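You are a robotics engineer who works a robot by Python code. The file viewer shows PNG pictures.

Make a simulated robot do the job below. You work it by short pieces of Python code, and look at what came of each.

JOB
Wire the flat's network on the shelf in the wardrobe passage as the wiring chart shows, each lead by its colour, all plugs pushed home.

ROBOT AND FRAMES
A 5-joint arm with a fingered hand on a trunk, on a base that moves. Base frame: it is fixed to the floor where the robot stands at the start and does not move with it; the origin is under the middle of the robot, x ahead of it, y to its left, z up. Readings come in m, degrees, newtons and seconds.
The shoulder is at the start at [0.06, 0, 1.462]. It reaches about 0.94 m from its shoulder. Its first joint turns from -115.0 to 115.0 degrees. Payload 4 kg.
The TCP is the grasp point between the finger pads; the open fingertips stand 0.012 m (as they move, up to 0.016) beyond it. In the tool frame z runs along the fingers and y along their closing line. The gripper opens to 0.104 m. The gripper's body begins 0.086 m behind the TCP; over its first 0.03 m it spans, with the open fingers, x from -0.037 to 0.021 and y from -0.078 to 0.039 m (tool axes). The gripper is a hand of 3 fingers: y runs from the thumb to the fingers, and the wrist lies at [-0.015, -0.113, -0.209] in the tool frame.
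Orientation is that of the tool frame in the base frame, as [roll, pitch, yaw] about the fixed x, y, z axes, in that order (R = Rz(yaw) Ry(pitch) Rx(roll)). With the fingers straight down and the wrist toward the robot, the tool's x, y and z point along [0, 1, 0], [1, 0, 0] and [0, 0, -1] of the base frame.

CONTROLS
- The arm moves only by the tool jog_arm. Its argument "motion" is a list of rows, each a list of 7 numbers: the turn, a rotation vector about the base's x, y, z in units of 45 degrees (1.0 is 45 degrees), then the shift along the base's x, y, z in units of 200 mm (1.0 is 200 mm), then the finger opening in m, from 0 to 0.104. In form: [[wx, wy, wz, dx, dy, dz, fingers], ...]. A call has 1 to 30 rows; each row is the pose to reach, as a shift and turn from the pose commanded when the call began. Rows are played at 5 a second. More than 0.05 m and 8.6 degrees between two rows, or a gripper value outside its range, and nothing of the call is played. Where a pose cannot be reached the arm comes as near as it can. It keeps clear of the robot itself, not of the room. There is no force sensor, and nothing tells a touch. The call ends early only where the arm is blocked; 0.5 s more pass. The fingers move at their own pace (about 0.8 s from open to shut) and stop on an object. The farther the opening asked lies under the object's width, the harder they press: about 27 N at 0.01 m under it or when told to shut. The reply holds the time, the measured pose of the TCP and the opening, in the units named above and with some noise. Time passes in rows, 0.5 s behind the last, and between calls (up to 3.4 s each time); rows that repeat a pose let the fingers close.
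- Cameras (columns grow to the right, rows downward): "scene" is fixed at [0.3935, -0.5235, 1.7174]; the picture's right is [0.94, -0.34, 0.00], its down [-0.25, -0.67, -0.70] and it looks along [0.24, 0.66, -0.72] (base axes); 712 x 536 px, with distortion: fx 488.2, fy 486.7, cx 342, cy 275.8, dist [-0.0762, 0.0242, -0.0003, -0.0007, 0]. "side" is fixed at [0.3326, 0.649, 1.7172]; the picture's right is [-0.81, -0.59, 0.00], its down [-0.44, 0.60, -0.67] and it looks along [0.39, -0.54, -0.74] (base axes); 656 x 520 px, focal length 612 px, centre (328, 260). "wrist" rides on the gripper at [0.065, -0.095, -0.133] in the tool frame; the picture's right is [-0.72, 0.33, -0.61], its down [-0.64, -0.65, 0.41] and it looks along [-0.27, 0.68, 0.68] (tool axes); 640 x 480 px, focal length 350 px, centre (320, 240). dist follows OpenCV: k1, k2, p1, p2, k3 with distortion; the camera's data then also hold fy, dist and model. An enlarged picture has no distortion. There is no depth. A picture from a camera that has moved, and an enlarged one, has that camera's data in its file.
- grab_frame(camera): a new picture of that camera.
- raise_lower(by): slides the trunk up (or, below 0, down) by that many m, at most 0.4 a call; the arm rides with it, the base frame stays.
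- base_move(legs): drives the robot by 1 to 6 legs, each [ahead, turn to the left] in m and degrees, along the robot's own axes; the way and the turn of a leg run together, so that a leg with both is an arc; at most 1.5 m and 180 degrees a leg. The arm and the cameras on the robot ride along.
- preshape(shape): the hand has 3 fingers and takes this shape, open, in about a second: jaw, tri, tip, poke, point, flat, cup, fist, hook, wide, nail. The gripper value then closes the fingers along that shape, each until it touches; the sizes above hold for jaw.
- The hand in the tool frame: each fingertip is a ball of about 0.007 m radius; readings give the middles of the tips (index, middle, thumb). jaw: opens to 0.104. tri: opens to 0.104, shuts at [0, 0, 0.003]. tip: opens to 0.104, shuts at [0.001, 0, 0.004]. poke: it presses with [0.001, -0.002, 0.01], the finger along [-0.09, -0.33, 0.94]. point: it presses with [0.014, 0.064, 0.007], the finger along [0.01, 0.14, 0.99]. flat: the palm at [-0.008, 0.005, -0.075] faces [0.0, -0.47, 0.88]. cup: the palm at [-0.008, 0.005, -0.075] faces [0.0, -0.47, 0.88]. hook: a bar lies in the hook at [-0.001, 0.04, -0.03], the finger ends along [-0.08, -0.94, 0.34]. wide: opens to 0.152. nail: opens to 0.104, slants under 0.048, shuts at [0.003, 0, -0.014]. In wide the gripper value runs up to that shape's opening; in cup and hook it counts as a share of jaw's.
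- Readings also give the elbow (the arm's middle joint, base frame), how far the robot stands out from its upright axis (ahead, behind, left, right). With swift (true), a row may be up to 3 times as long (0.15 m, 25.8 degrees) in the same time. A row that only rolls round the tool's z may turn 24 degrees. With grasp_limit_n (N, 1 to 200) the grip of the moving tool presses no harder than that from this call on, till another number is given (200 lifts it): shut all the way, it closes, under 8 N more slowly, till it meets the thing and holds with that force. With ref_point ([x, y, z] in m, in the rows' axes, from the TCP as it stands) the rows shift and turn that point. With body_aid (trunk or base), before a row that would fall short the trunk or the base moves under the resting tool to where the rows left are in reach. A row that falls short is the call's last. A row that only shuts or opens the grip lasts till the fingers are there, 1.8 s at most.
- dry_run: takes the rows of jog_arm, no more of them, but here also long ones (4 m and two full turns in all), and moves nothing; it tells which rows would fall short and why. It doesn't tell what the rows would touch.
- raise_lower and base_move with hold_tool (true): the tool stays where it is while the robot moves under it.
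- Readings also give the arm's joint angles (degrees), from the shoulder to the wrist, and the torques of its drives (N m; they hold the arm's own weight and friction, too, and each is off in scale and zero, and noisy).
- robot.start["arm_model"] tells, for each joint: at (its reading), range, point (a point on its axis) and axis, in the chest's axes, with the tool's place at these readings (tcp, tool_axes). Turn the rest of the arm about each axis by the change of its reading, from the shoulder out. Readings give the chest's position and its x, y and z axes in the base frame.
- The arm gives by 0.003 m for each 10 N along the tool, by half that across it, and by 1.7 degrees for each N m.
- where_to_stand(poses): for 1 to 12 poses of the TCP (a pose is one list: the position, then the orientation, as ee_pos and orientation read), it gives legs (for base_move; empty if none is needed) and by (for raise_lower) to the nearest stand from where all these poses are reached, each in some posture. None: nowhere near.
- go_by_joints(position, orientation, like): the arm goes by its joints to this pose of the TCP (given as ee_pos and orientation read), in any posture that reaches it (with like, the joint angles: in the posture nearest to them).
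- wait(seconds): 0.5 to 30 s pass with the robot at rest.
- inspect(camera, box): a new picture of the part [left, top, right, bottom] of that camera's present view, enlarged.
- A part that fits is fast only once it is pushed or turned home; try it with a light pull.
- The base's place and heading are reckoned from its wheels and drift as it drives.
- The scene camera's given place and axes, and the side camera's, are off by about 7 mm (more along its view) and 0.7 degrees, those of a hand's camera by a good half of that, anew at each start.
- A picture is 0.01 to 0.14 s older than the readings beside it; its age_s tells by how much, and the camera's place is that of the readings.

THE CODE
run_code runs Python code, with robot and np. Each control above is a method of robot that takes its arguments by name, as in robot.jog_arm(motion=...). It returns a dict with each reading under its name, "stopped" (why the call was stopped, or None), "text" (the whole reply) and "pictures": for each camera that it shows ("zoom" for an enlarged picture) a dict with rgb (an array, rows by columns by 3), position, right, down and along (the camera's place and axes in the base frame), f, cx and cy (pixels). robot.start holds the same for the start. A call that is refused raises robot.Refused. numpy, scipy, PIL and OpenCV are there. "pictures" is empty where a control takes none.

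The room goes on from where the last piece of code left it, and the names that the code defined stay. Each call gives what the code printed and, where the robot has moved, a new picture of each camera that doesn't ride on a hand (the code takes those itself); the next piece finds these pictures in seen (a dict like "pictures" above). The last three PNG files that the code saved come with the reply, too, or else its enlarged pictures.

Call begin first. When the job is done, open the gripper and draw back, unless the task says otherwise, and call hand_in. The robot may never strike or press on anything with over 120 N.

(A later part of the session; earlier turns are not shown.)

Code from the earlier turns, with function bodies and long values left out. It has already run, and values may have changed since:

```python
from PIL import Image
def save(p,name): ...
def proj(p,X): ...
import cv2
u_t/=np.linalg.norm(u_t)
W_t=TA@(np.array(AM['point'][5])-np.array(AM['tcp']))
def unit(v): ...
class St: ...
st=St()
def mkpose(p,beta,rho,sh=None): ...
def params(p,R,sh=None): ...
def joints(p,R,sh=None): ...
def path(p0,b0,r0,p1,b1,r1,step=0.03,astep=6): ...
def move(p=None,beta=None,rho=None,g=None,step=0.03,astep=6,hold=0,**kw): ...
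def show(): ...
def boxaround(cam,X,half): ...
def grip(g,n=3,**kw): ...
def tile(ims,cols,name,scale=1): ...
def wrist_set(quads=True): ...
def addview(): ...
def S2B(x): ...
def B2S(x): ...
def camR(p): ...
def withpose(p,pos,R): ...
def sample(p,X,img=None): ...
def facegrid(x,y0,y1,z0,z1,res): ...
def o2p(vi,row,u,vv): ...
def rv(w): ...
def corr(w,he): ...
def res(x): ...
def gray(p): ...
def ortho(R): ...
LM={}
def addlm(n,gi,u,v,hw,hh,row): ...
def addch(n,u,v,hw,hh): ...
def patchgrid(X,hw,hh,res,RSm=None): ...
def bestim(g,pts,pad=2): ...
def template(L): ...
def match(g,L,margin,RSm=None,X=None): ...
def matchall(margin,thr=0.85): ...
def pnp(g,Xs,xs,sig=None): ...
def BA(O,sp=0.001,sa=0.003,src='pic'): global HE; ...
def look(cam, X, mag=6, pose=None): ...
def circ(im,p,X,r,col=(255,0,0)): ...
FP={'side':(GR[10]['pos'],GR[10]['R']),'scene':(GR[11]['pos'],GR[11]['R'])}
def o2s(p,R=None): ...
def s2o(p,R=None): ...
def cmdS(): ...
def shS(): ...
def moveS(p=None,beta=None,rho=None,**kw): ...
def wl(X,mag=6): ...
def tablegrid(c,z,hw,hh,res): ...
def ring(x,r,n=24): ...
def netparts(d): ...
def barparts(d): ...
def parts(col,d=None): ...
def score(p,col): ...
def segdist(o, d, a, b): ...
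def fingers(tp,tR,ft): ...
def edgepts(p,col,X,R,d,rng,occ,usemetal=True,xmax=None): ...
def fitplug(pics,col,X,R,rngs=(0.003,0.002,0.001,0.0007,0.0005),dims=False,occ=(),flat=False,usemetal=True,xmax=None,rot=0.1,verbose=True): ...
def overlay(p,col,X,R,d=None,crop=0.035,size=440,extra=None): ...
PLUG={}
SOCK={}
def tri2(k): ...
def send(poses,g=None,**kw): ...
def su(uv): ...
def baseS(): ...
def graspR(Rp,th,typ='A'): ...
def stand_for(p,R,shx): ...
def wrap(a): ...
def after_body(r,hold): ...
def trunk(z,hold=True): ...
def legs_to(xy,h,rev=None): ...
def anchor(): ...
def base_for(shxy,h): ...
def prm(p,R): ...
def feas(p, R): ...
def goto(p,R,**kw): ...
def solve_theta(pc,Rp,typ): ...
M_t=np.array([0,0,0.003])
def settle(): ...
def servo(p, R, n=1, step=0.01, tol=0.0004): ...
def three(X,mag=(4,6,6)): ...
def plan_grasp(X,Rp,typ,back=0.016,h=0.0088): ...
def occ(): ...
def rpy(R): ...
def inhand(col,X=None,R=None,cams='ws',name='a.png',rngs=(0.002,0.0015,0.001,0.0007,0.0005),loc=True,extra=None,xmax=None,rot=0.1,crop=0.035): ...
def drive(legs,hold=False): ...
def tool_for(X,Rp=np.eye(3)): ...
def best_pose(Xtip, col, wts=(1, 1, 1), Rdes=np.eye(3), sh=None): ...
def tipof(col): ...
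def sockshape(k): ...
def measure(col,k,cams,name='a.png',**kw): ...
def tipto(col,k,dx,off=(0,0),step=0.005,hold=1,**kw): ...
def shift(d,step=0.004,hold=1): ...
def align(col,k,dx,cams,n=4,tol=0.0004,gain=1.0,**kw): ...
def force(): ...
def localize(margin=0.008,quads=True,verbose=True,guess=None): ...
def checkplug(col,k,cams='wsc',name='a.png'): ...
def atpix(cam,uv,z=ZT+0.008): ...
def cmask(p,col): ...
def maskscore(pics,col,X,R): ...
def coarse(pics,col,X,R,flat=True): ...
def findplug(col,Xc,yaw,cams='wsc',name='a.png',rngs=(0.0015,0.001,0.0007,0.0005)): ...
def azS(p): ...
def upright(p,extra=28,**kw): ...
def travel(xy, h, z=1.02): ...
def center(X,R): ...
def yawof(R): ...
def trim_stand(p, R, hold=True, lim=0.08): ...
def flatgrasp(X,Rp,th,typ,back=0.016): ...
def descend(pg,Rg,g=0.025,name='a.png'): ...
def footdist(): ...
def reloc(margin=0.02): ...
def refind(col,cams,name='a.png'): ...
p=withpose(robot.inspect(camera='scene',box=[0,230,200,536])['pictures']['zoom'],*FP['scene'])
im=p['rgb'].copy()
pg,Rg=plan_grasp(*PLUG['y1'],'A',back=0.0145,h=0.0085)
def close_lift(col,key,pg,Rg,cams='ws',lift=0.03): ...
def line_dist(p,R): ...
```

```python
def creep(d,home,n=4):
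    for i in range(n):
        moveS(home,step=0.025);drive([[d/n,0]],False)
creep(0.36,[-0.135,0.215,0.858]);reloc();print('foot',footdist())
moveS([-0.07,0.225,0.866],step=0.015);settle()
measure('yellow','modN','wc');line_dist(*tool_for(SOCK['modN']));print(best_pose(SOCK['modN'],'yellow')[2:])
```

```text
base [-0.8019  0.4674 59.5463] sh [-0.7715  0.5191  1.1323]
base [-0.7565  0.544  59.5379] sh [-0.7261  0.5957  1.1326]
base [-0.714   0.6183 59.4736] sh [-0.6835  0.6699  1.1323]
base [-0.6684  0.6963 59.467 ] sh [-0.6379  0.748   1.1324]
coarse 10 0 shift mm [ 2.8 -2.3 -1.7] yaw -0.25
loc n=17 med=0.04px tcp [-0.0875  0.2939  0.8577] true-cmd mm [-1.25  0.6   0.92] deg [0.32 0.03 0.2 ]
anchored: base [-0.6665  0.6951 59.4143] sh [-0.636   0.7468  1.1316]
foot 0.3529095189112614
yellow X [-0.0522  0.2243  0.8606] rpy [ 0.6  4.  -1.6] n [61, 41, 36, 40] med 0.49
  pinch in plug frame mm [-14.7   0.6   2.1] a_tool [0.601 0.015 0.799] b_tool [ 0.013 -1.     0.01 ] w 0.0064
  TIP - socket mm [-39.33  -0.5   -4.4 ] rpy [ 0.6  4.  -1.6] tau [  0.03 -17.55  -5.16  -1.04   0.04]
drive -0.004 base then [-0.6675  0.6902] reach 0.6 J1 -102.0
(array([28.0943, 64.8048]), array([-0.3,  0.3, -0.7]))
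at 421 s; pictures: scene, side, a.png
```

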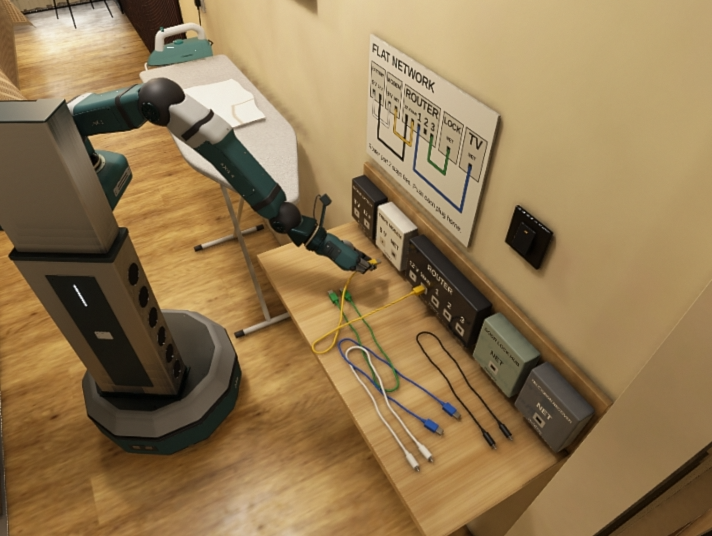

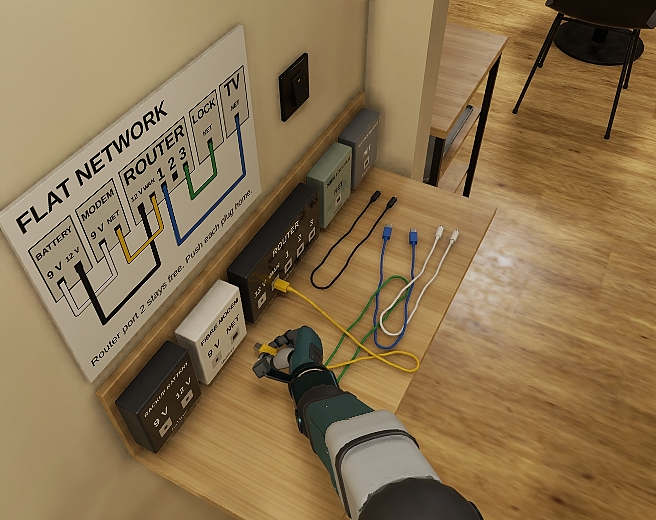

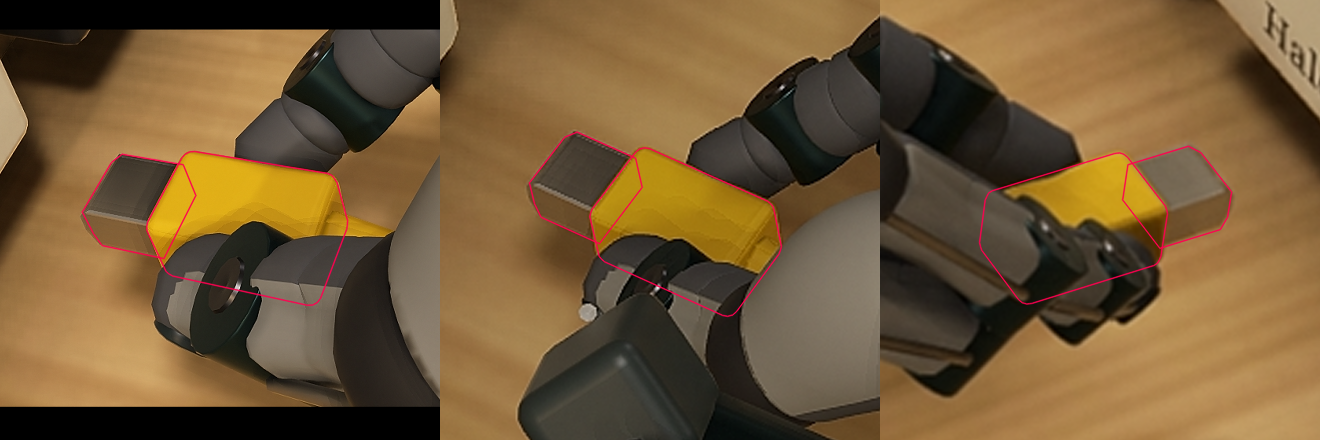

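```python
def measure_c(col,k,cams,name='a.png',**kw):
    # in contact: keep the frame as it is
    localize(0.006,verbose=False,guess=(o2s(st.p),cmdS()[1]))
    inhand(col,cams=cams,name=name,extra=sockshape(k),xmax=-0.0003,loc=False,**kw)
    print('  shoulder - socket mm',((st.pX-SOCK[k])*1000).round(2),'rpy',rpy(st.pR),'give mm',((cmdS()[0]-st.tp)*1000).round(1),'tau',st.tau[[0,1,3,5,6]])
def approach(col,k,cams,feed=0.0075):
    tipto(col,k,-0.012,step=0.012);measure(col,k,cams,None)
    tipto(col,k,-0.004);measure(col,k,cams,None)
    align(col,k,-0.0025,cams,gain=0.75,name=None,n=5,tol=0.0005)
    e=tipof(col)-SOCK[k];assert np.abs(e[1:]).max()<0.0008,e
    shift([feed,-0.5*e[1],-0.5*e[2]],step=0.002);measure_c(col,k,cams)
approach('yellow','modN','wc')
```

```text
plan beta,rho [28.1 64.5] plug rpy [-0.4  0.4 -1.1] D 0.6
yellow X [-0.0261  0.2238  0.8649] rpy [-0.3 -0.4 -0.9] n [61, 41, 38, 37] med 0.5
  pinch in plug frame mm [-14.6   0.6   2.1] a_tool [0.61  0.009 0.793] b_tool [ 0.014 -1.     0.   ] w 0.0064
  TIP - socket mm [-13.2   -0.93   0.9 ] rpy [-0.3 -0.4 -0.9] tau [ -0.47 -17.66  -4.79  -1.16   0.03]
plan beta,rho [28.7 64.3] plug rpy [-0.1  0.1 -0.3] D 0.607
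yellow X [-0.0167  0.2252  0.8643] rpy [-0.6  0.3 -0.6] n [58, 41, 37, 33] med 0.52
  pinch in plug frame mm [-14.7   0.7   2.2] a_tool [0.605 0.013 0.796] b_tool [ 0.009 -1.     0.01 ] w 0.0064
  TIP - socket mm [-3.84  0.55  0.05] rpy [-0.6  0.3 -0.6] tau [ -0.32 -18.85  -5.06  -1.18   0.01]
yellow X [-0.0163  0.2249  0.8638] rpy [-0.4  0.9 -0.6] n [59, 40, 36, 34] med 0.5
  pinch in plug frame mm [-14.8   0.7   2.2] a_tool [0.603 0.015 0.798] b_tool [ 0.01  -1.     0.011] w 0.0064
  TIP - socket mm [-3.45  0.29 -0.5 ] rpy [-0.4  0.9 -0.6] tau [ -0.28 -18.07  -5.3   -0.95  -0.05]
yellow X [-0.0123  0.2251  0.865 ] rpy [-1.6 -0.4  6.7] n [50, 29, 33, 20] med 0.43
  pinch in plug frame mm [-13.2   1.4   2.4] a_tool [ 0.616 -0.11   0.78 ] b_tool [-0.085 -0.994 -0.073] w 0.0086
  shoulder - socket mm [-12.32   0.64   0.86] rpy [-1.6 -0.4  6.7] give mm [ 2.   0.7 -0.7] tau [ -4.4  -17.99  -5.78  -1.33   0.06]
at 425 s; pictures: scene, side, a.png
```

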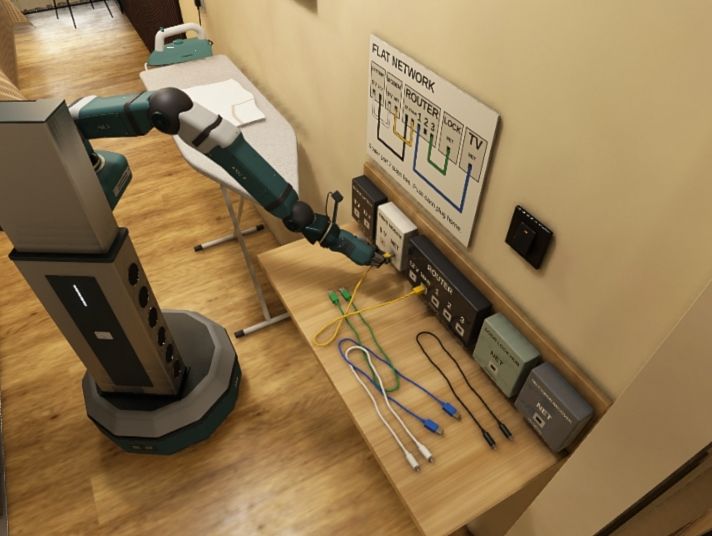

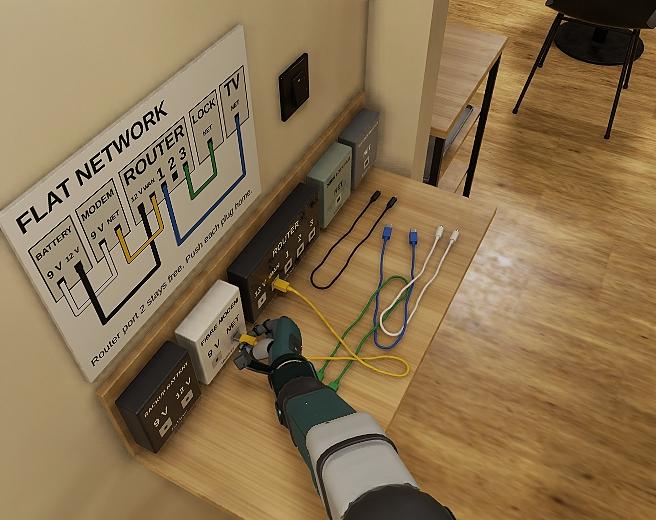

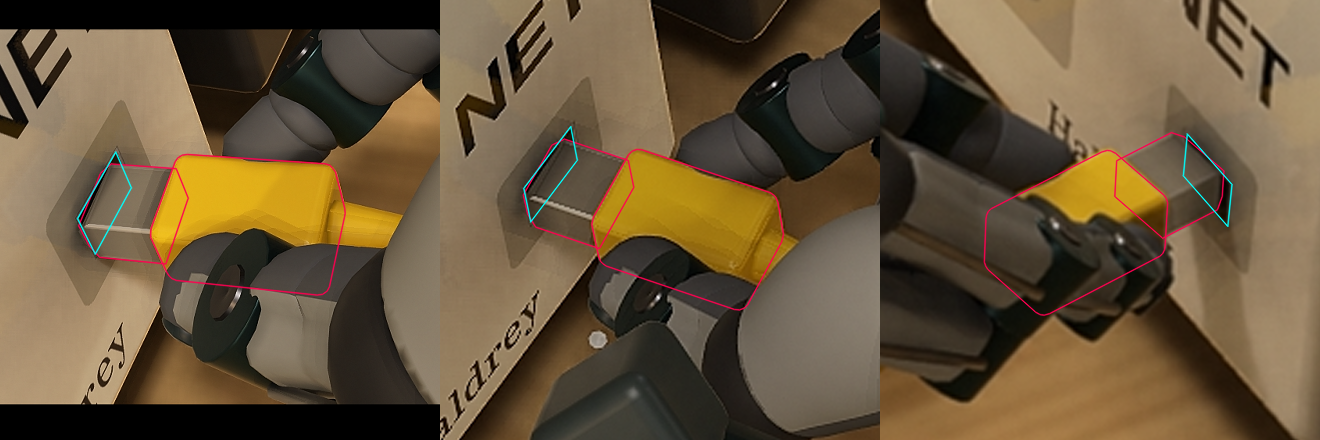

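```python
shift([-0.008,0,0],step=0.003);measure('yellow','modN','wc',None)
def creep_in(col,k,cams,nmax=12,depth=0.0025,tol=0.0007):
    # small steps toward the face, going forward only while the tip is centred
    for i in range(nmax):
        e=tipof(col)-SOCK[k]
        if e[0]>depth:return True
        ok=np.abs(e[1:]).max()<tol
        if e[0]<-0.0022:dx=min(0.002,-0.0012-e[0])
        elif ok or e[0]>0.0012:dx=0.002
        else:dx=min(0,-0.0008-e[0])
        gn=0.7 if e[0]<0.0012 else 0.3
        shift([dx,-gn*e[1],-gn*e[2]],step=0.002)
        localize(0.006,verbose=False);X=st.tp+st.tR@st.hX;R=st.tR@st.hR;c=X-R[:,0]*0.006
        pics={x:(wl(c,4) if x=='w' else look({'s':'side','c':'scene'}[x],c)) for x in cams}
        X,R,_=fitplug(list(pics.values()),col,X,R,occ=occ(),rngs=(0.0015,0.001,0.0007,0.0005),xmax=-0.0003,verbose=False)
        st.hX=st.tR.T@(X-st.tp);st.hR=st.tR.T@R;st.pX,st.pR=X,R
        print('tip mm',((tipof(col)-SOCK[k])*1000).round(2),'rpy',rpy(R),'give',((cmdS()[0]-st.tp)*1000).round(1),'tau',st.tau[[0,1,3]])
        tile([overlay(p,col,X,R,extra=sockshape(k)) for p in pics.values()],3,'a.png')
    return False
print(creep_in('yellow','modN','wc'))
```

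```text
yellow X [-0.0167  0.2256  0.8636] rpy [-1.8  0.3 -0.4] n [65, 40, 31, 32] med 0.53
  pinch in plug frame mm [-14.2  -0.2   2. ] a_tool [0.612 0.012 0.791] b_tool [-0.011 -1.     0.023] w 0.006
  TIP - socket mm [-3.76  0.99 -0.61] rpy [-1.8  0.3 -0.4] tau [ -0.3  -18.23  -5.29  -1.11   0.05]
tip mm [-1.33  0.19  1.42] rpy [-0.7 -1.4  1.5] give [ 0.3  0.  -0.1] tau [ -0.4  -18.18  -5.07]
tip mm [-1.07  0.2   0.45] rpy [-1.1 -1.1  1.4] give [-0.  -0.1 -0.2] tau [ -0.1  -18.01  -5.39]
tip mm [0.91 0.66 0.89] rpy [-0.1 -3.   2.6] give [ 0.1 -0.4 -0.4] tau [ -0.45 -18.16  -5.03]
tip mm [-1.23  0.33 -1.09] rpy [-0.8 -1.3  1.5] give [ 0.5 -0.9  0.3] tau [ -0.52 -17.45  -5.21]
tip mm [-0.98  0.28 -0.05] rpy [-0.9 -1.3  1.6] give [ 0.3 -1.1  0. ] tau [ -0.02 -18.42  -5.6 ]
tip mm [ 0.93 -0.59  1.22] rpy [ 0.9 -3.2  1.6] give [ 0.5 -0.3 -0.1] tau [ -0.1  -18.27  -4.75]
tip mm [-1.12 -1.14  0.15] rpy [ 1.3 -1.8 -0.3] give [ 1.1 -0.1 -0.3] tau [ -0.07 -17.92  -5.47]
tip mm [-1.25  0.15  0.64] rpy [ 1.4 -1.7 -0.5] give [ 1.2 -0.7 -0.9] tau [ -0.54 -18.02  -5.11]
tip mm [1.39 0.19 0.2 ] rpy [ 2.3 -1.3  0.4] give [ 0.5 -0.5 -1.2] tau [ -0.16 -17.89  -5.92]
tip mm [ 2.3  -0.18  0.28] rpy [ 3.1 -3.1 -0.4] give [ 0.7 -0.2 -1.1] tau [ -1.13 -18.39  -5.22]
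tip mm [ 2.45 -0.15  0.29] rpy [ 2.9 -2.7 -0.3] give [ 2.1 -0.3 -1.3] tau [ -2.43 -18.73  -6.34]
localize failed 1
localize failed 2
tip mm [5.91 0.21 0.28] rpy [ 2.7 -4.2  0.3] give [0. 0. 0.] tau [ -4.8  -19.02  -5.99]
False
at 437 s; pictures: scene, side, a.png
```

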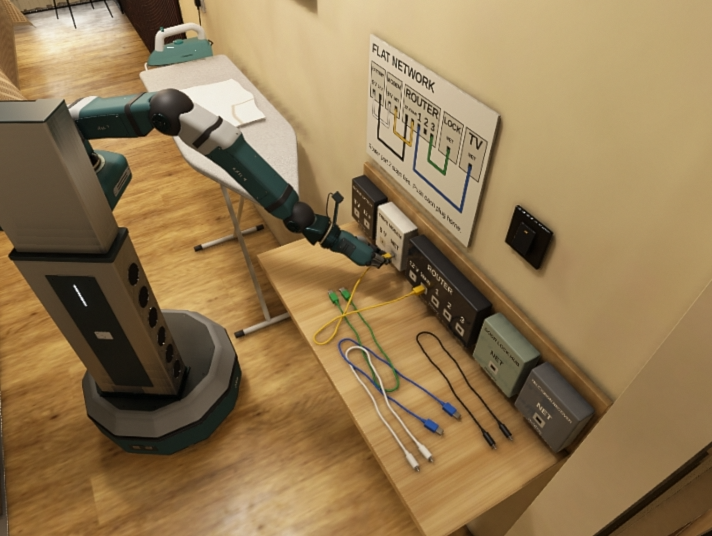

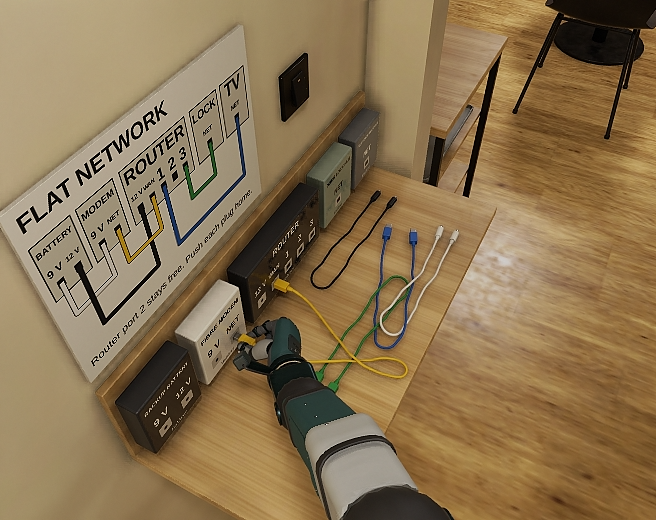

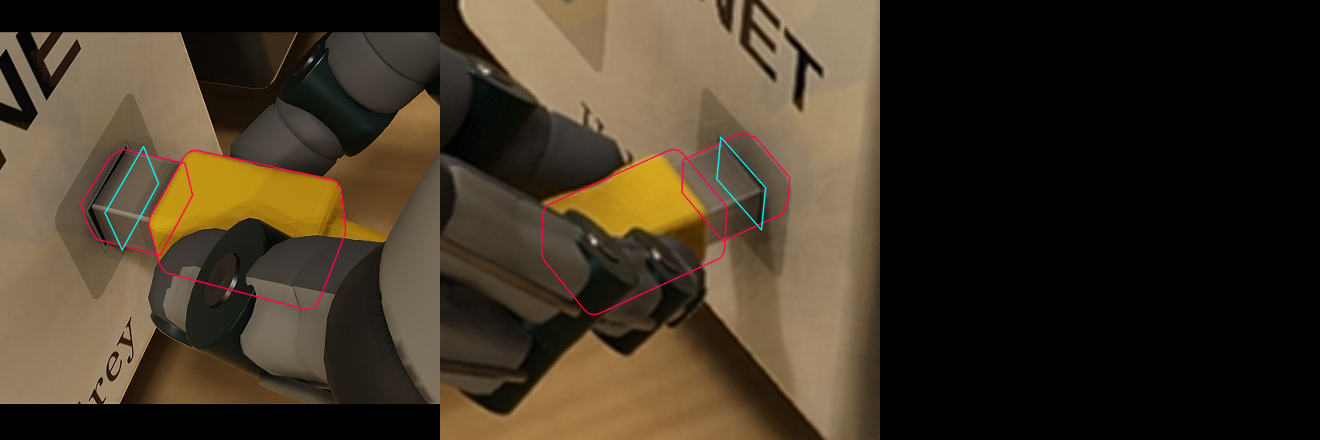

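```python
shift([-0.004,0,0],step=0.002);settle();show()
g=localize(0.006,guess=(o2s(st.p),cmdS()[1]))
gg=dict(ims=st.wims,pos=st.wpose[0],R=st.wpose[1])
print([(n,round(m[1],2)) for n,L in LM.items() for m in [match(gg,L,0.006)] if m and m[1]>0.5])
save(st.wims[0],'b.png')
inhand('yellow',cams='wc',name='a.png',extra=sockshape('modN'),xmax=-0.0003,loc=False);print((tipof('yellow')-SOCK['modN'])*1000)
```

```text
t 438.4 p [0.77   0.2436 0.8653] cmd-p mm [-0.1859  5.1751  0.2324] dR [-0.57 -0.02  0.61] w 0.0079 q [103.   69.1  68.3 -18.3  64.7] tau [ -0.66 -18.22  -4.62  -1.01   0.  ] base [ 0.0784  0.6408 66.1   ] sh [0.1048 0.6973 1.1312]
loc n=15 med=0.03px tcp [-0.0273  0.2251  0.8658] true-cmd mm [-0.17  5.41  0.86] deg [ 0.5   0.12 -0.28]
[('modN', 0.68), ('t_mod9', 0.99), ('t_modN', 0.94), ('MODEM', 0.96), ('H_mod', 0.82), ('r12', 0.97), ('r1', 0.82), ('r2', 0.93), ('r3', 0.9), ('t_r12', 0.96), ('t_wan', 0.91), ('t_r1', 0.96), ('t_r2', 0.88), ('t_r3', 0.94), ('ROU', 0.95), ('TER', 0.96), ('lock', 0.89), ('tv', 0.91), ('t_lock', 0.8), ('t_tv', 0.6), ('H_lock', 0.53)]
yellow X [-0.0106  0.2247  0.8632] rpy [ 0.  -5.4  0.4] n [66, 21, 36, 20] med 0.41
  pinch in plug frame mm [-14.1   0.5   2.1] a_tool [0.685 0.002 0.728] b_tool [ 0.006 -1.    -0.003] w 0.0079
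[2.1949 0.2503 0.2879]
at 438 s; pictures: scene, side, b.png, a.png
```

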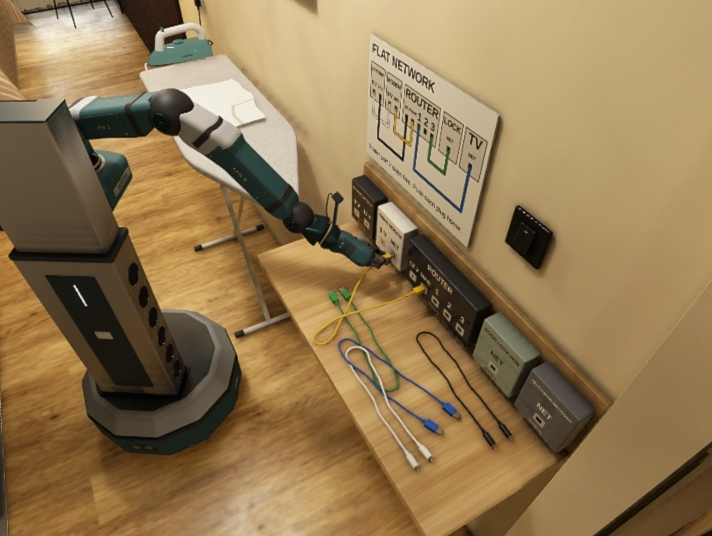

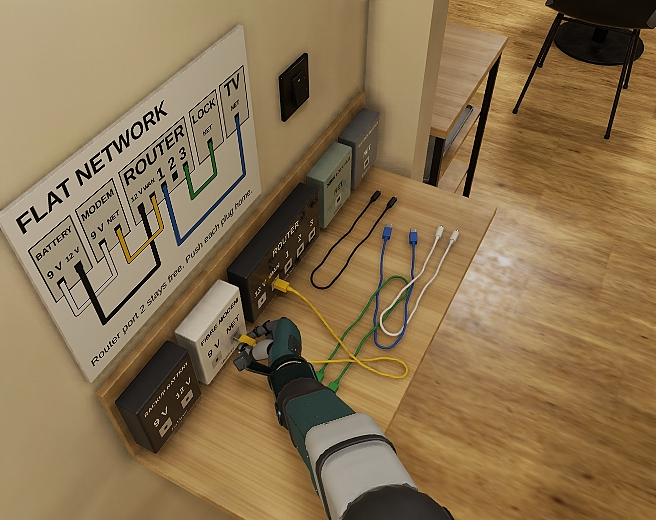

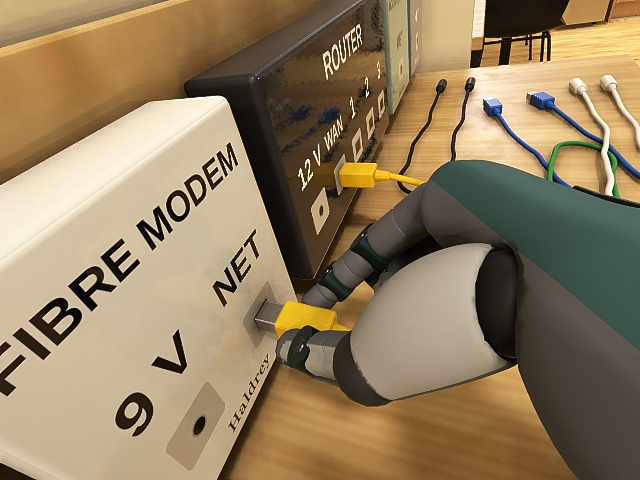

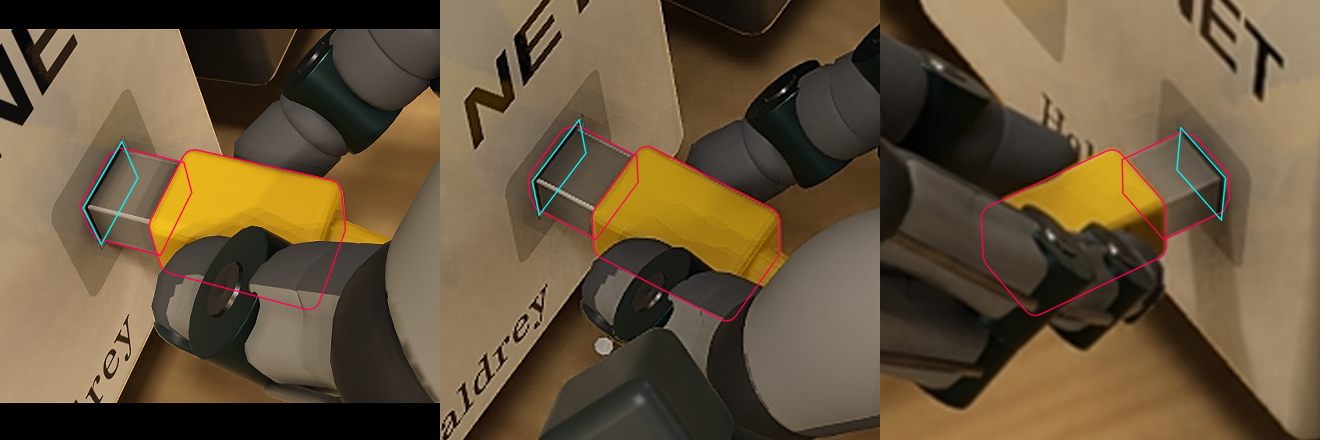

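```python
print(baseS(),params(st.cmd_p,st.cmd_R),params(st.p,st.R),np.degrees(np.arctan2(st.cR[1,0],st.cR[0,0])))
shift([-0.008,0,0],step=0.002);settle();show();print(st.r['text'])
print(baseS(),params(st.cmd_p,st.cmd_R),params(st.p,st.R))
localize(0.008)
inhand('yellow',cams='wc',name='a.png',extra=sockshape('modN'),xmax=-0.0003,loc=False);print((tipof('yellow')-SOCK['modN'])*1000)
```

```text
[-0.6664  0.695  59.4219] (np.float64(-36.76572327844145), np.float64(28.663665741899276), np.float64(64.24611353112279), np.float64(0.09251475529174985)) (np.float64(-37.02849311939282), np.float64(29.02350150170608), np.float64(64.79945907174036), np.float64(0.004801163303322157)) 66.00318894254276
t 440.4 p [0.7616 0.2436 0.8661] cmd-p mm [ 0.2668  4.2582 -0.5676] dR [-0.51 -0.28  0.24] w 0.0079 q [103.3  68.3  70.1 -19.3  64.5] tau [  0.02 -17.75  -5.12  -1.04  -0.06] base [ 0.0784  0.6408 66.1   ] sh [0.1049 0.6973 1.1312]
t: 440.4
ee_pos: [0.7616, 0.2436, 0.8661]
orientation: [179.4, -52.0, 7.1]
width: 0.0079
shape: tip
fingertips: [[0.0004, 0.0134, 0.0039], [-0.0082, -0.0027, -0.0589], [0.0011, -0.0115, 0.0034]]
joint angles: [103.3, 68.3, 0.0, 70.1, 0.0, -19.3, 64.5]
joint torques: [0.02, -17.75, -0.27, -5.12, -0.03, -1.04, -0.06]
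elbow: [0.3677, 0.5016, 1.2222]
trunk travel left (down, up): [-0.644, 0.346]
robot x, y, heading: [0.0784, 0.6408, 66.1]
stands out: [0.286, 0.286, 0.326, 0.806]
chest position: [0.0805, 0.6425, 1.1312]
chest axes: [[0.4067, 0.9136, 0.0], [-0.9136, 0.4067, 0.0002], [0.0001, -0.0001, 1.0]]
[-0.6663  0.695  59.4219] (np.float64(-37.13983772873218), np.float64(28.66366586839806), np.float64(64.24329853262677), np.float64(0.005149449694476072)) (np.float64(-37.446645711513135), np.float64(29.195805454858746), np.float64(64.41292297629388), np.float64(0.17779960366681938))
loc n=17 med=0.04px tcp [-0.0345  0.2252  0.8653] true-cmd mm [0.2  0.4  0.08] deg [ 0.44  0.21 -0.11]
yellow X [-0.0176  0.2249  0.8622] rpy [ 4.  -5.4  1.8] n [61, 38, 30, 16] med 0.62
  pinch in plug frame mm [-14.3   0.9   2.5] a_tool [ 0.687 -0.027  0.726] b_tool [ 0.04  -0.996 -0.075] w 0.0079
[-4.7962  0.8074 -0.7141]
at 440 s; pictures: scene, side, a.png
```

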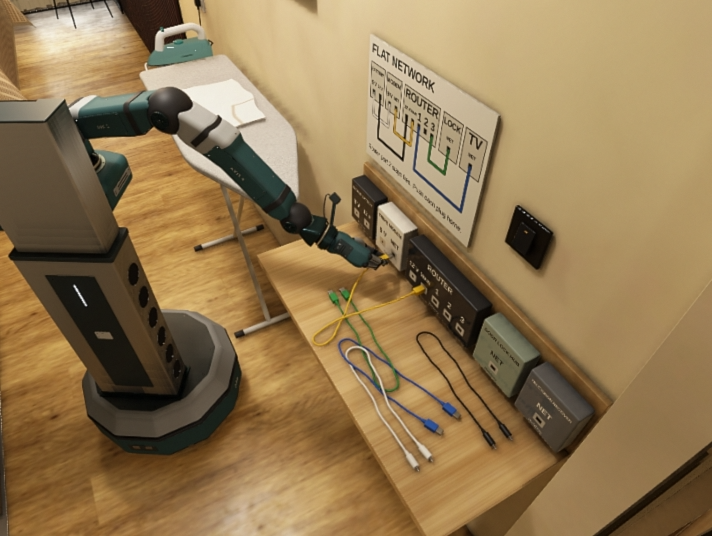

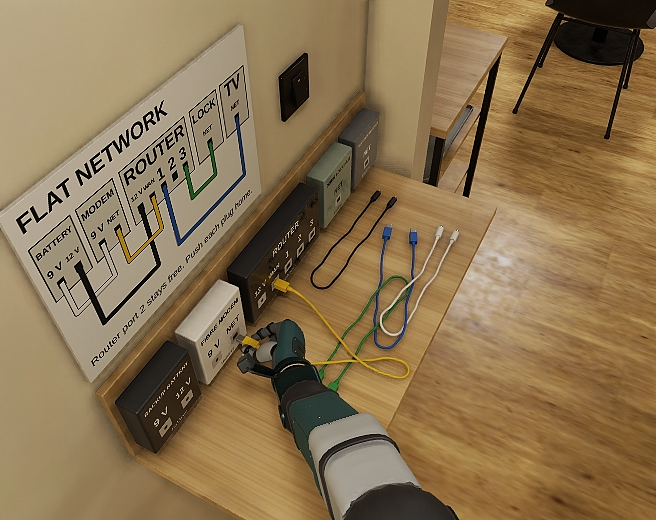

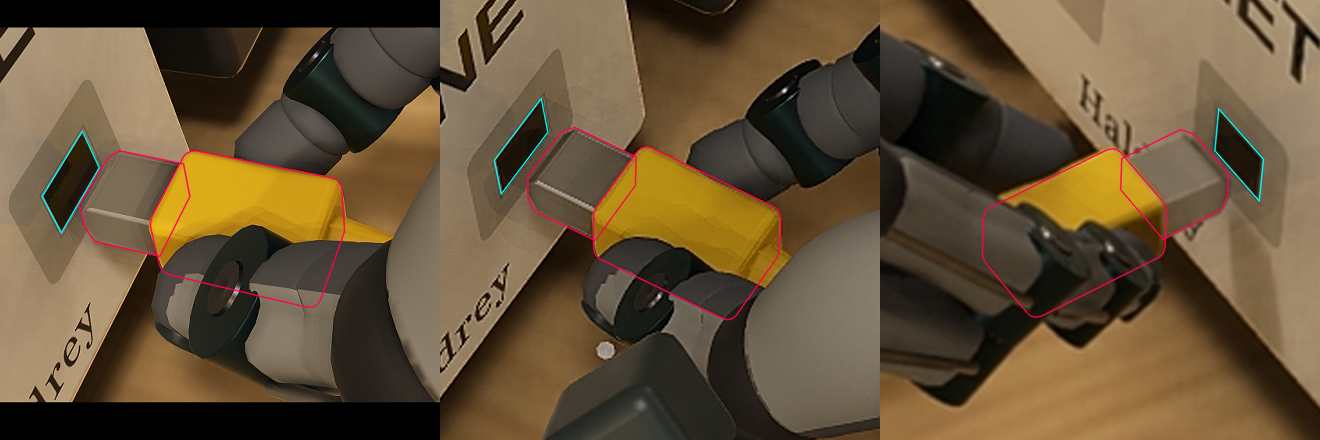

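```python
def resync():
    settle();_,b,ro,_=params(st.p,st.R);p0=cmdS()[0];st.cmd_p=st.p.copy();st.cmd_R=mkpose(st.p,b,ro);st.tso=p0-st.Rso@st.cmd_p
shift([-0.03,-0.02,0],step=0.008);resync();reloc(0.008);measure('yellow','modN','wsc',None)
d=line_dist(*tool_for(SOCK['modN']));print(best_pose(SOCK['modN'],'yellow')[2:])
d=float(np.clip(d,-0.03,0.03));drive([[d,0]]);resync();reloc(0.008);print('foot',footdist())
measure('yellow','modN','wsc',None);print(best_pose(SOCK['modN'],'yellow')[2:])
tipto('yellow','modN',-0.01,step=0.008,wts=(1.5,1,0.7));measure('yellow','modN','wsc',None)
tipto('yellow','modN',-0.004,wts=(1.5,1,0.7));measure('yellow','modN','wsc')
```

```text
coarse 9 0 shift mm [-0.4  0.5  0.4] yaw 0.31
loc n=16 med=0.03px tcp [-0.0648  0.2053  0.8653] true-cmd mm [ 0.21 -0.01 -0.27] deg [-0.12  0.03 -0.07]
anchored: base [-0.6676  0.6959 59.6614] sh [-0.6373  0.7477  1.1303]
yellow X [-0.0483  0.2042  0.8621] rpy [ 0.1 -2.4 -2.5] n [65, 41, 64, 43, 40, 47] med 0.51
  pinch in plug frame mm [-14.2   0.3   1.9] a_tool [0.649 0.005 0.761] b_tool [ 0.013 -1.    -0.005] w 0.0079
  TIP - socket mm [-35.38 -20.83  -1.5 ] rpy [ 0.1 -2.4 -2.5] tau [ -0.4  -17.1   -5.21  -1.06  -0.04]
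drive 0.029 base then [-0.6531  0.7207] reach 0.615 J1 -104.4
(array([30.7929, 62.9797]), array([ 0.4, -0.4,  0.9]))
base [-0.6523  0.7209 59.6539] sh [-0.622   0.7727  1.1302]
coarse 11 0 shift mm [-0.9 -0.5  0.5] yaw 0.06
loc n=17 med=0.03px tcp [-0.0501  0.2294  0.8654] true-cmd mm [ 0.41 -0.23 -0.41] deg [-0.15  0.01 -0.11]
anchored: base [-0.6538  0.7213 59.6042] sh [-0.6234  0.773   1.1316]
foot 0.33082081456119705
yellow X [-0.0336  0.2284  0.8623] rpy [ 0.2 -2.7 -2.4] n [65, 45, 65, 36, 37, 44] med 0.55
  pinch in plug frame mm [-14.1   0.3   1.9] a_tool [0.653 0.003 0.757] b_tool [ 0.012 -1.    -0.007] w 0.0079
  TIP - socket mm [-20.73   3.35  -1.22] rpy [ 0.2 -2.7 -2.4] tau [ -0.13 -17.88  -4.73  -1.11   0.02]
(array([30.9867, 61.8131]), array([-0.1,  0.1, -0.3]))
plan beta,rho [31.1 61.8] plug rpy [-0.1  0.2 -0.8] D 0.616
yellow X [-0.0228  0.2245  0.8638] rpy [-0.3  1.  -1.3] n [65, 43, 62, 47, 29, 42] med 0.48
  pinch in plug frame mm [-14.1   0.2   1.8] a_tool [0.641 0.012 0.767] b_tool [ 0.018 -1.     0.001] w 0.0079
  TIP - socket mm [-9.86 -0.31 -0.57] rpy [-0.3  1.  -1.3] tau [  0.13 -18.38  -5.38  -1.18   0.  ]
plan beta,rho [30.6 62.6] plug rpy [-0.1  0.3 -1.3] D 0.619
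yellow X [-0.0171  0.2245  0.8642] rpy [-0.8  0.4 -1.4] n [65, 40, 61, 36, 33, 33] med 0.52
  pinch in plug frame mm [-14.2   0.3   1.9] a_tool [0.641 0.013 0.767] b_tool [ 0.01  -1.     0.009] w 0.0079
  TIP - socket mm [-4.2  -0.35  0.02] rpy [-0.8  0.4 -1.4] tau [ -0.3  -17.45  -5.67  -0.95   0.09]
at 446 s; pictures: scene, side, a.png
```

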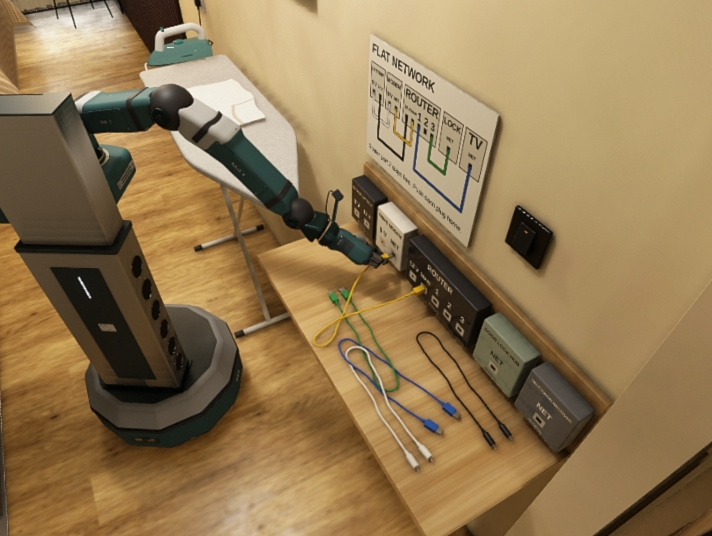

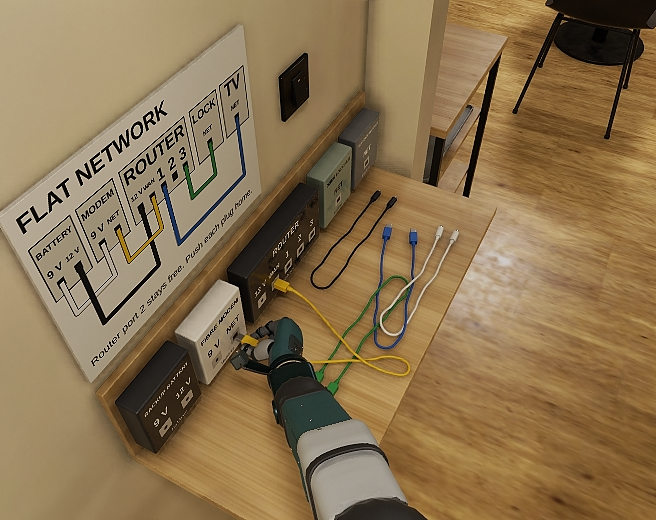

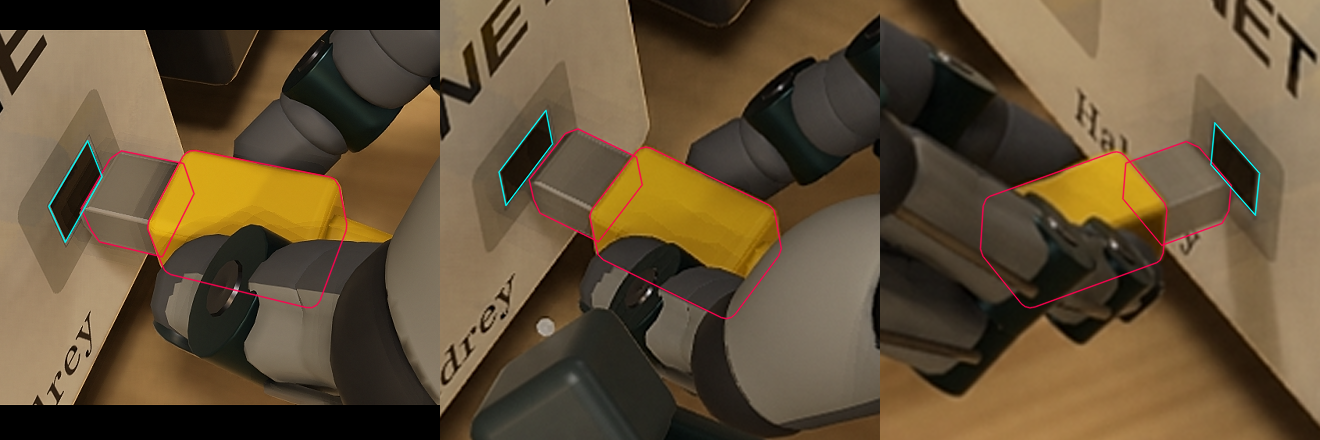

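```python
print(creep_in('yellow','modN','wsc',nmax=8,depth=0.003))
```

```text
tip mm [-2.44 -0.06 -0.22] rpy [-1.3  0.4 -1.4] give [ 0.2 -0.   0.2] tau [ -0.37 -18.79  -5.19]
tip mm [-1.27  0.41 -0.31] rpy [-0.9  0.1 -1.3] give [ 0.3 -0.4  0.6] tau [ -0.29 -18.48  -5.47]
tip mm [1.05 0.54 0.41] rpy [-2.8 -0.8  0.1] give [-0.1 -0.4  0.2] tau [  0.05 -17.57  -5.31]
tip mm [ 1.79  0.28 -0.13] rpy [-3.7 -0.8  1.4] give [ 1.  -0.1  0.2] tau [ -1.15 -18.41  -5.67]
tip mm [ 3.05 -0.02  0.05] rpy [-2.1 -0.8  0.9] give [ 1.4 -0.4  0.3] tau [ -2.22 -18.4   -5.16]
True
at 451 s; pictures: scene, side, a.png
```

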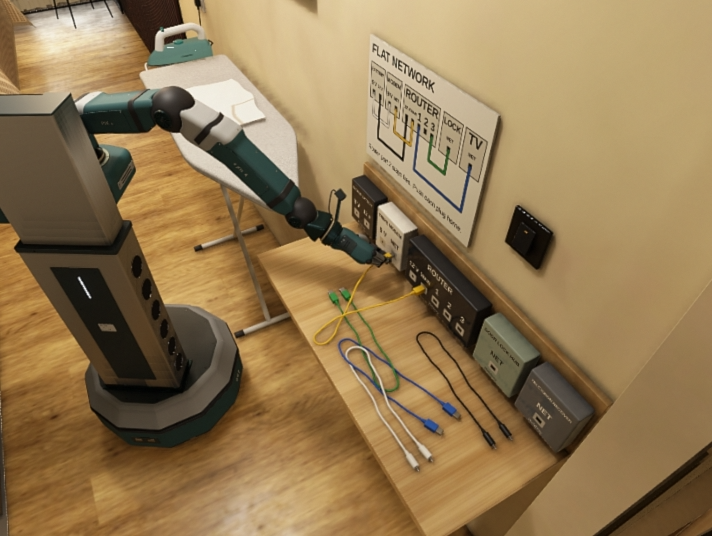

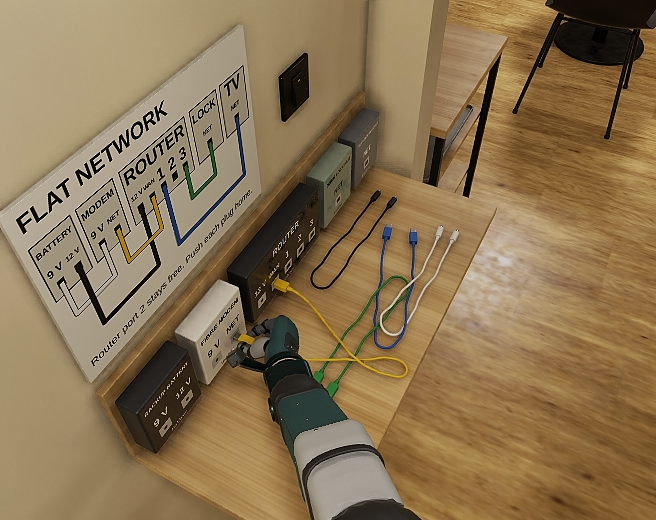

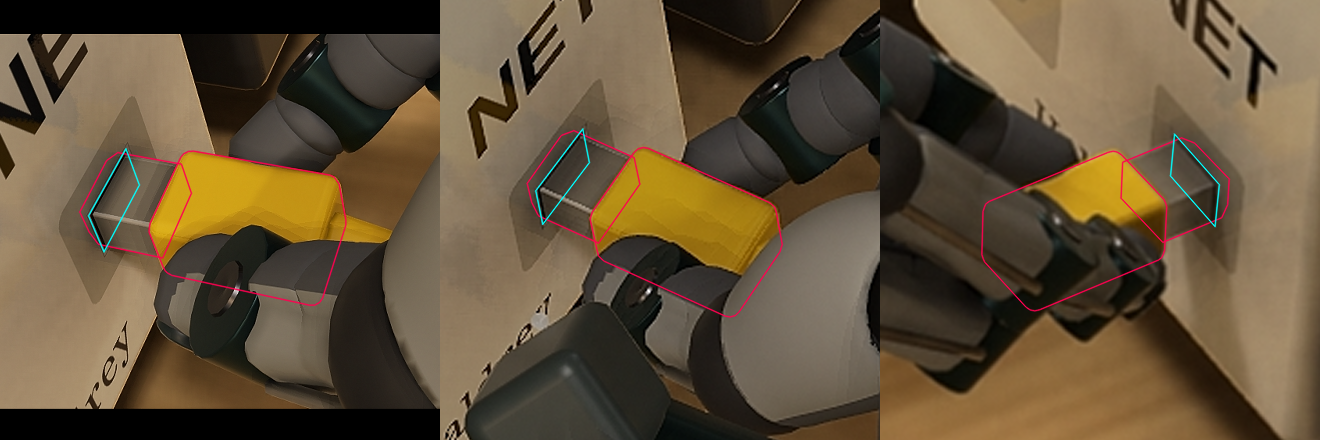

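```python
def track(col,k,cams,d):
    tp0,tR0=st.tp.copy(),st.tR.copy();shift(d,step=0.002)
    if localize(0.005,verbose=False,guess=(tp0+0.5*np.array(d),tR0)) is None:raise Exception('lost')
    X=st.tp+st.tR@st.hX;R=st.tR@st.hR;c=X-R[:,0]*0.006
    pics={x:(wl(c,4) if x=='w' else look({'s':'side','c':'scene'}[x],c)) for x in cams}
    X,R,_=fitplug(list(pics.values()),col,X,R,occ=occ(),rngs=(0.002,0.0015,0.001,0.0007,0.0005),xmax=-0.0003,verbose=False)
    st.hX=st.tR.T@(X-st.tp);st.hR=st.tR.T@R;st.pX,st.pR=X,R
    give=(cmdS()[0]-st.tp)*1000
    print('shoulder mm',((X-SOCK[k])*1000).round(2),'rpy',rpy(R),'give',give.round(1),'pinch',(R.T@(st.tp+st.tR@M_t-X)*1000).round(1),'tau',st.tau[[0,1,3,5]])
    tile([overlay(p,col,X,R,extra=sockshape(k)) for p in pics.values()],3,'a.png')
    return X[0],give[0]
def push(col,k,cams,n=8,maxgive=8.5):
    for i in range(n):
        x,gv=track(col,k,cams,[0.003,0,0])
        if x>-0.0007 or gv>maxgive:break
push('yellow','modN','wc')
```

```text
shoulder mm [-7.19 -0.15 -0.23] rpy [-1.6 -1.2  0.8] give [ 1.7 -0.6  0.7] pinch [-13.5   1.    2.1] tau [ -2.42 -18.19  -5.46  -1.21]
shoulder mm [-6.02 -0.09  0.22] rpy [-0.4  0.3  1.6] give [ 3.3 -0.6 -0.2] pinch [-13.2   1.1   2.2] tau [ -4.42 -19.02  -6.07  -1.49]
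shoulder mm [-4.28 -0.47  0.22] rpy [-2.2  0.8  2.8] give [ 3.8  0.  -0.5] pinch [-12.5   1.1   2.4] tau [ -6.57 -19.7   -6.77  -1.93]
localize failed 2
shoulder mm [-0.44 -0.19  0.22] rpy [ 0.  -0.4  3.1] give [ 3.2 -0.2 -0.2] pinch [-12.7   1.2   2.3] tau [ -6.48 -19.49  -7.23  -1.77]
at 454 s; pictures: scene, side, a.png
```

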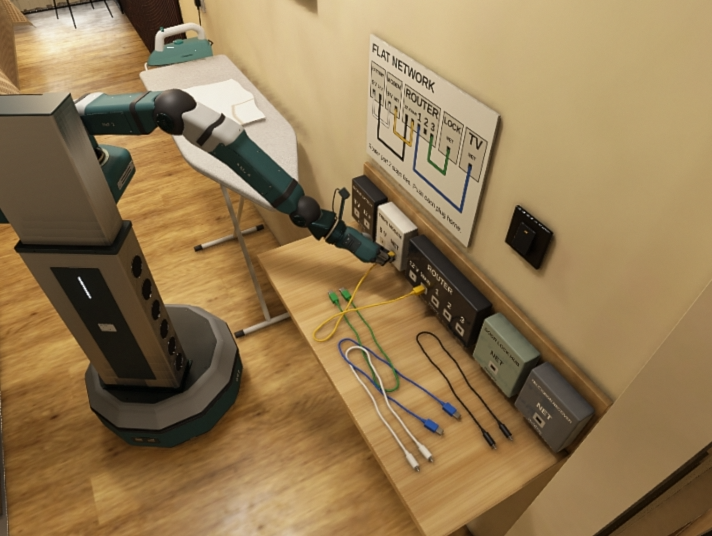

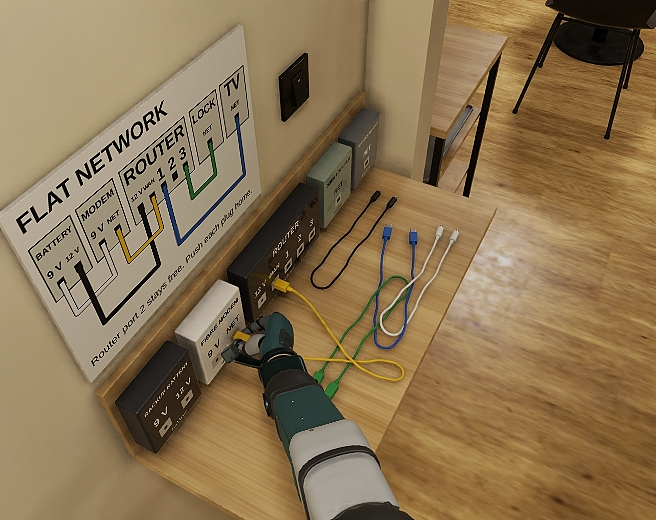

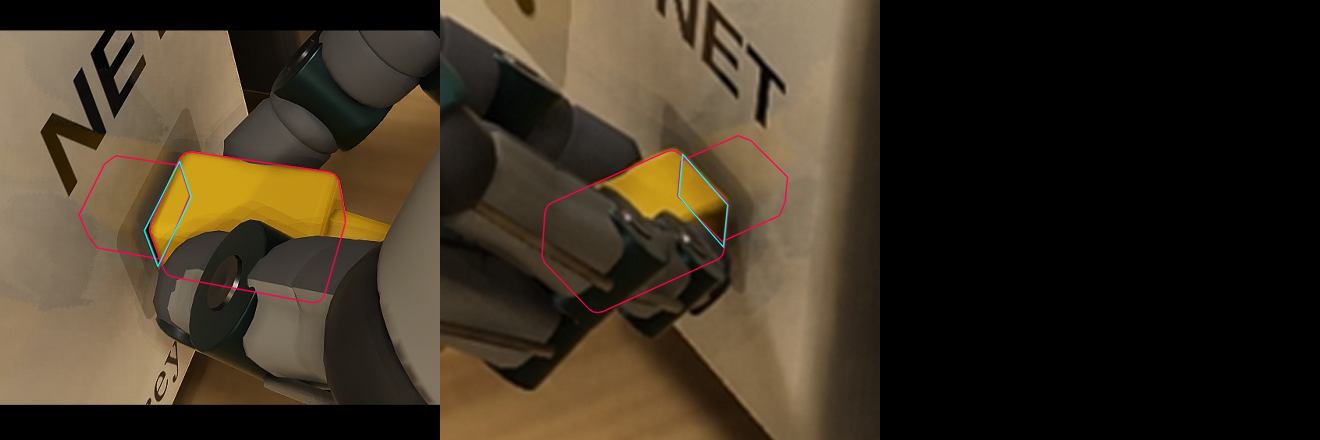

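```python
def finish(col,k,cams,g=0.025,out=((-0.012,0,0.022),(-0.04,0,0.06))):
    x,gv=track(col,k,cams,[0.002,0,0])
    x,gv=track(col,k,cams,[-(gv+1.5)/1000,0,0])
    x,gv=track(col,k,cams,[(-gv+3.5)/1000,0,0])
    shift([-max(gv-1,0)/1000,0,0],step=0.002)
    grip(g,4)
    shift(out[0],step=0.006);shift(out[1],step=0.015);resync();reloc(0.012)
    checkplug(col,k,cams)
finish('yellow','modN','wc')
moveS([-0.2,0.4,1.0],step=0.025);settle();reloc()
save(look('scene',np.array([-0.14,0.1,0.83]),2.5),'b.png')
```

```text
shoulder mm [-0.34 -0.17  0.22] rpy [ 0.3 -0.2  2.9] give [ 4.9 -0.2 -0.4] pinch [-12.5   1.2   2.4] tau [ -7.79 -19.54  -7.87  -2.09]
shoulder mm [-0.27 -0.02  0.25] rpy [1.7 0.5 1. ] give [-0.1 -0.4 -0.1] pinch [-14.    0.9   2. ] tau [ -1.1  -19.66  -7.1   -1.6 ]
shoulder mm [-0.23 -0.06  0.27] rpy [1.5 0.5 0.9] give [ 2.8 -0.  -0. ] pinch [-13.3   0.5   1.8] tau [ -4.03 -21.04  -7.73  -2.16]
coarse 10 0 shift mm [ 0.5  0.4 -0.1] yaw 0.02
loc n=16 med=0.04px tcp [-0.0662  0.2251  0.9499] true-cmd mm [ 0.14  0.02 -0.28] deg [-0.1  -0.01 -0.06]
anchored: base [-0.6538  0.7217 59.5673] sh [-0.6234  0.7735  1.1311]
yellow X [-0.0003  0.2245  0.8644] rpy [2.3 1.3 0.7] n [92, 106] med 0.3
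modN shoulder - socket mm [-0.26  0.03  0.24]
coarse 20 0 shift mm [-0.1 -0.6  3.6] yaw -0.19
loc n=29 med=0.03px tcp [-0.2003  0.3994  1.0029] true-cmd mm [-0.19  0.02 -0.67] deg [-0.03 -0.16  0.  ]
anchored: base [-0.6531  0.7226 59.3823] sh [-0.6225  0.7743  1.134 ]
at 466 s; pictures: scene, side, a.png, b.png
```

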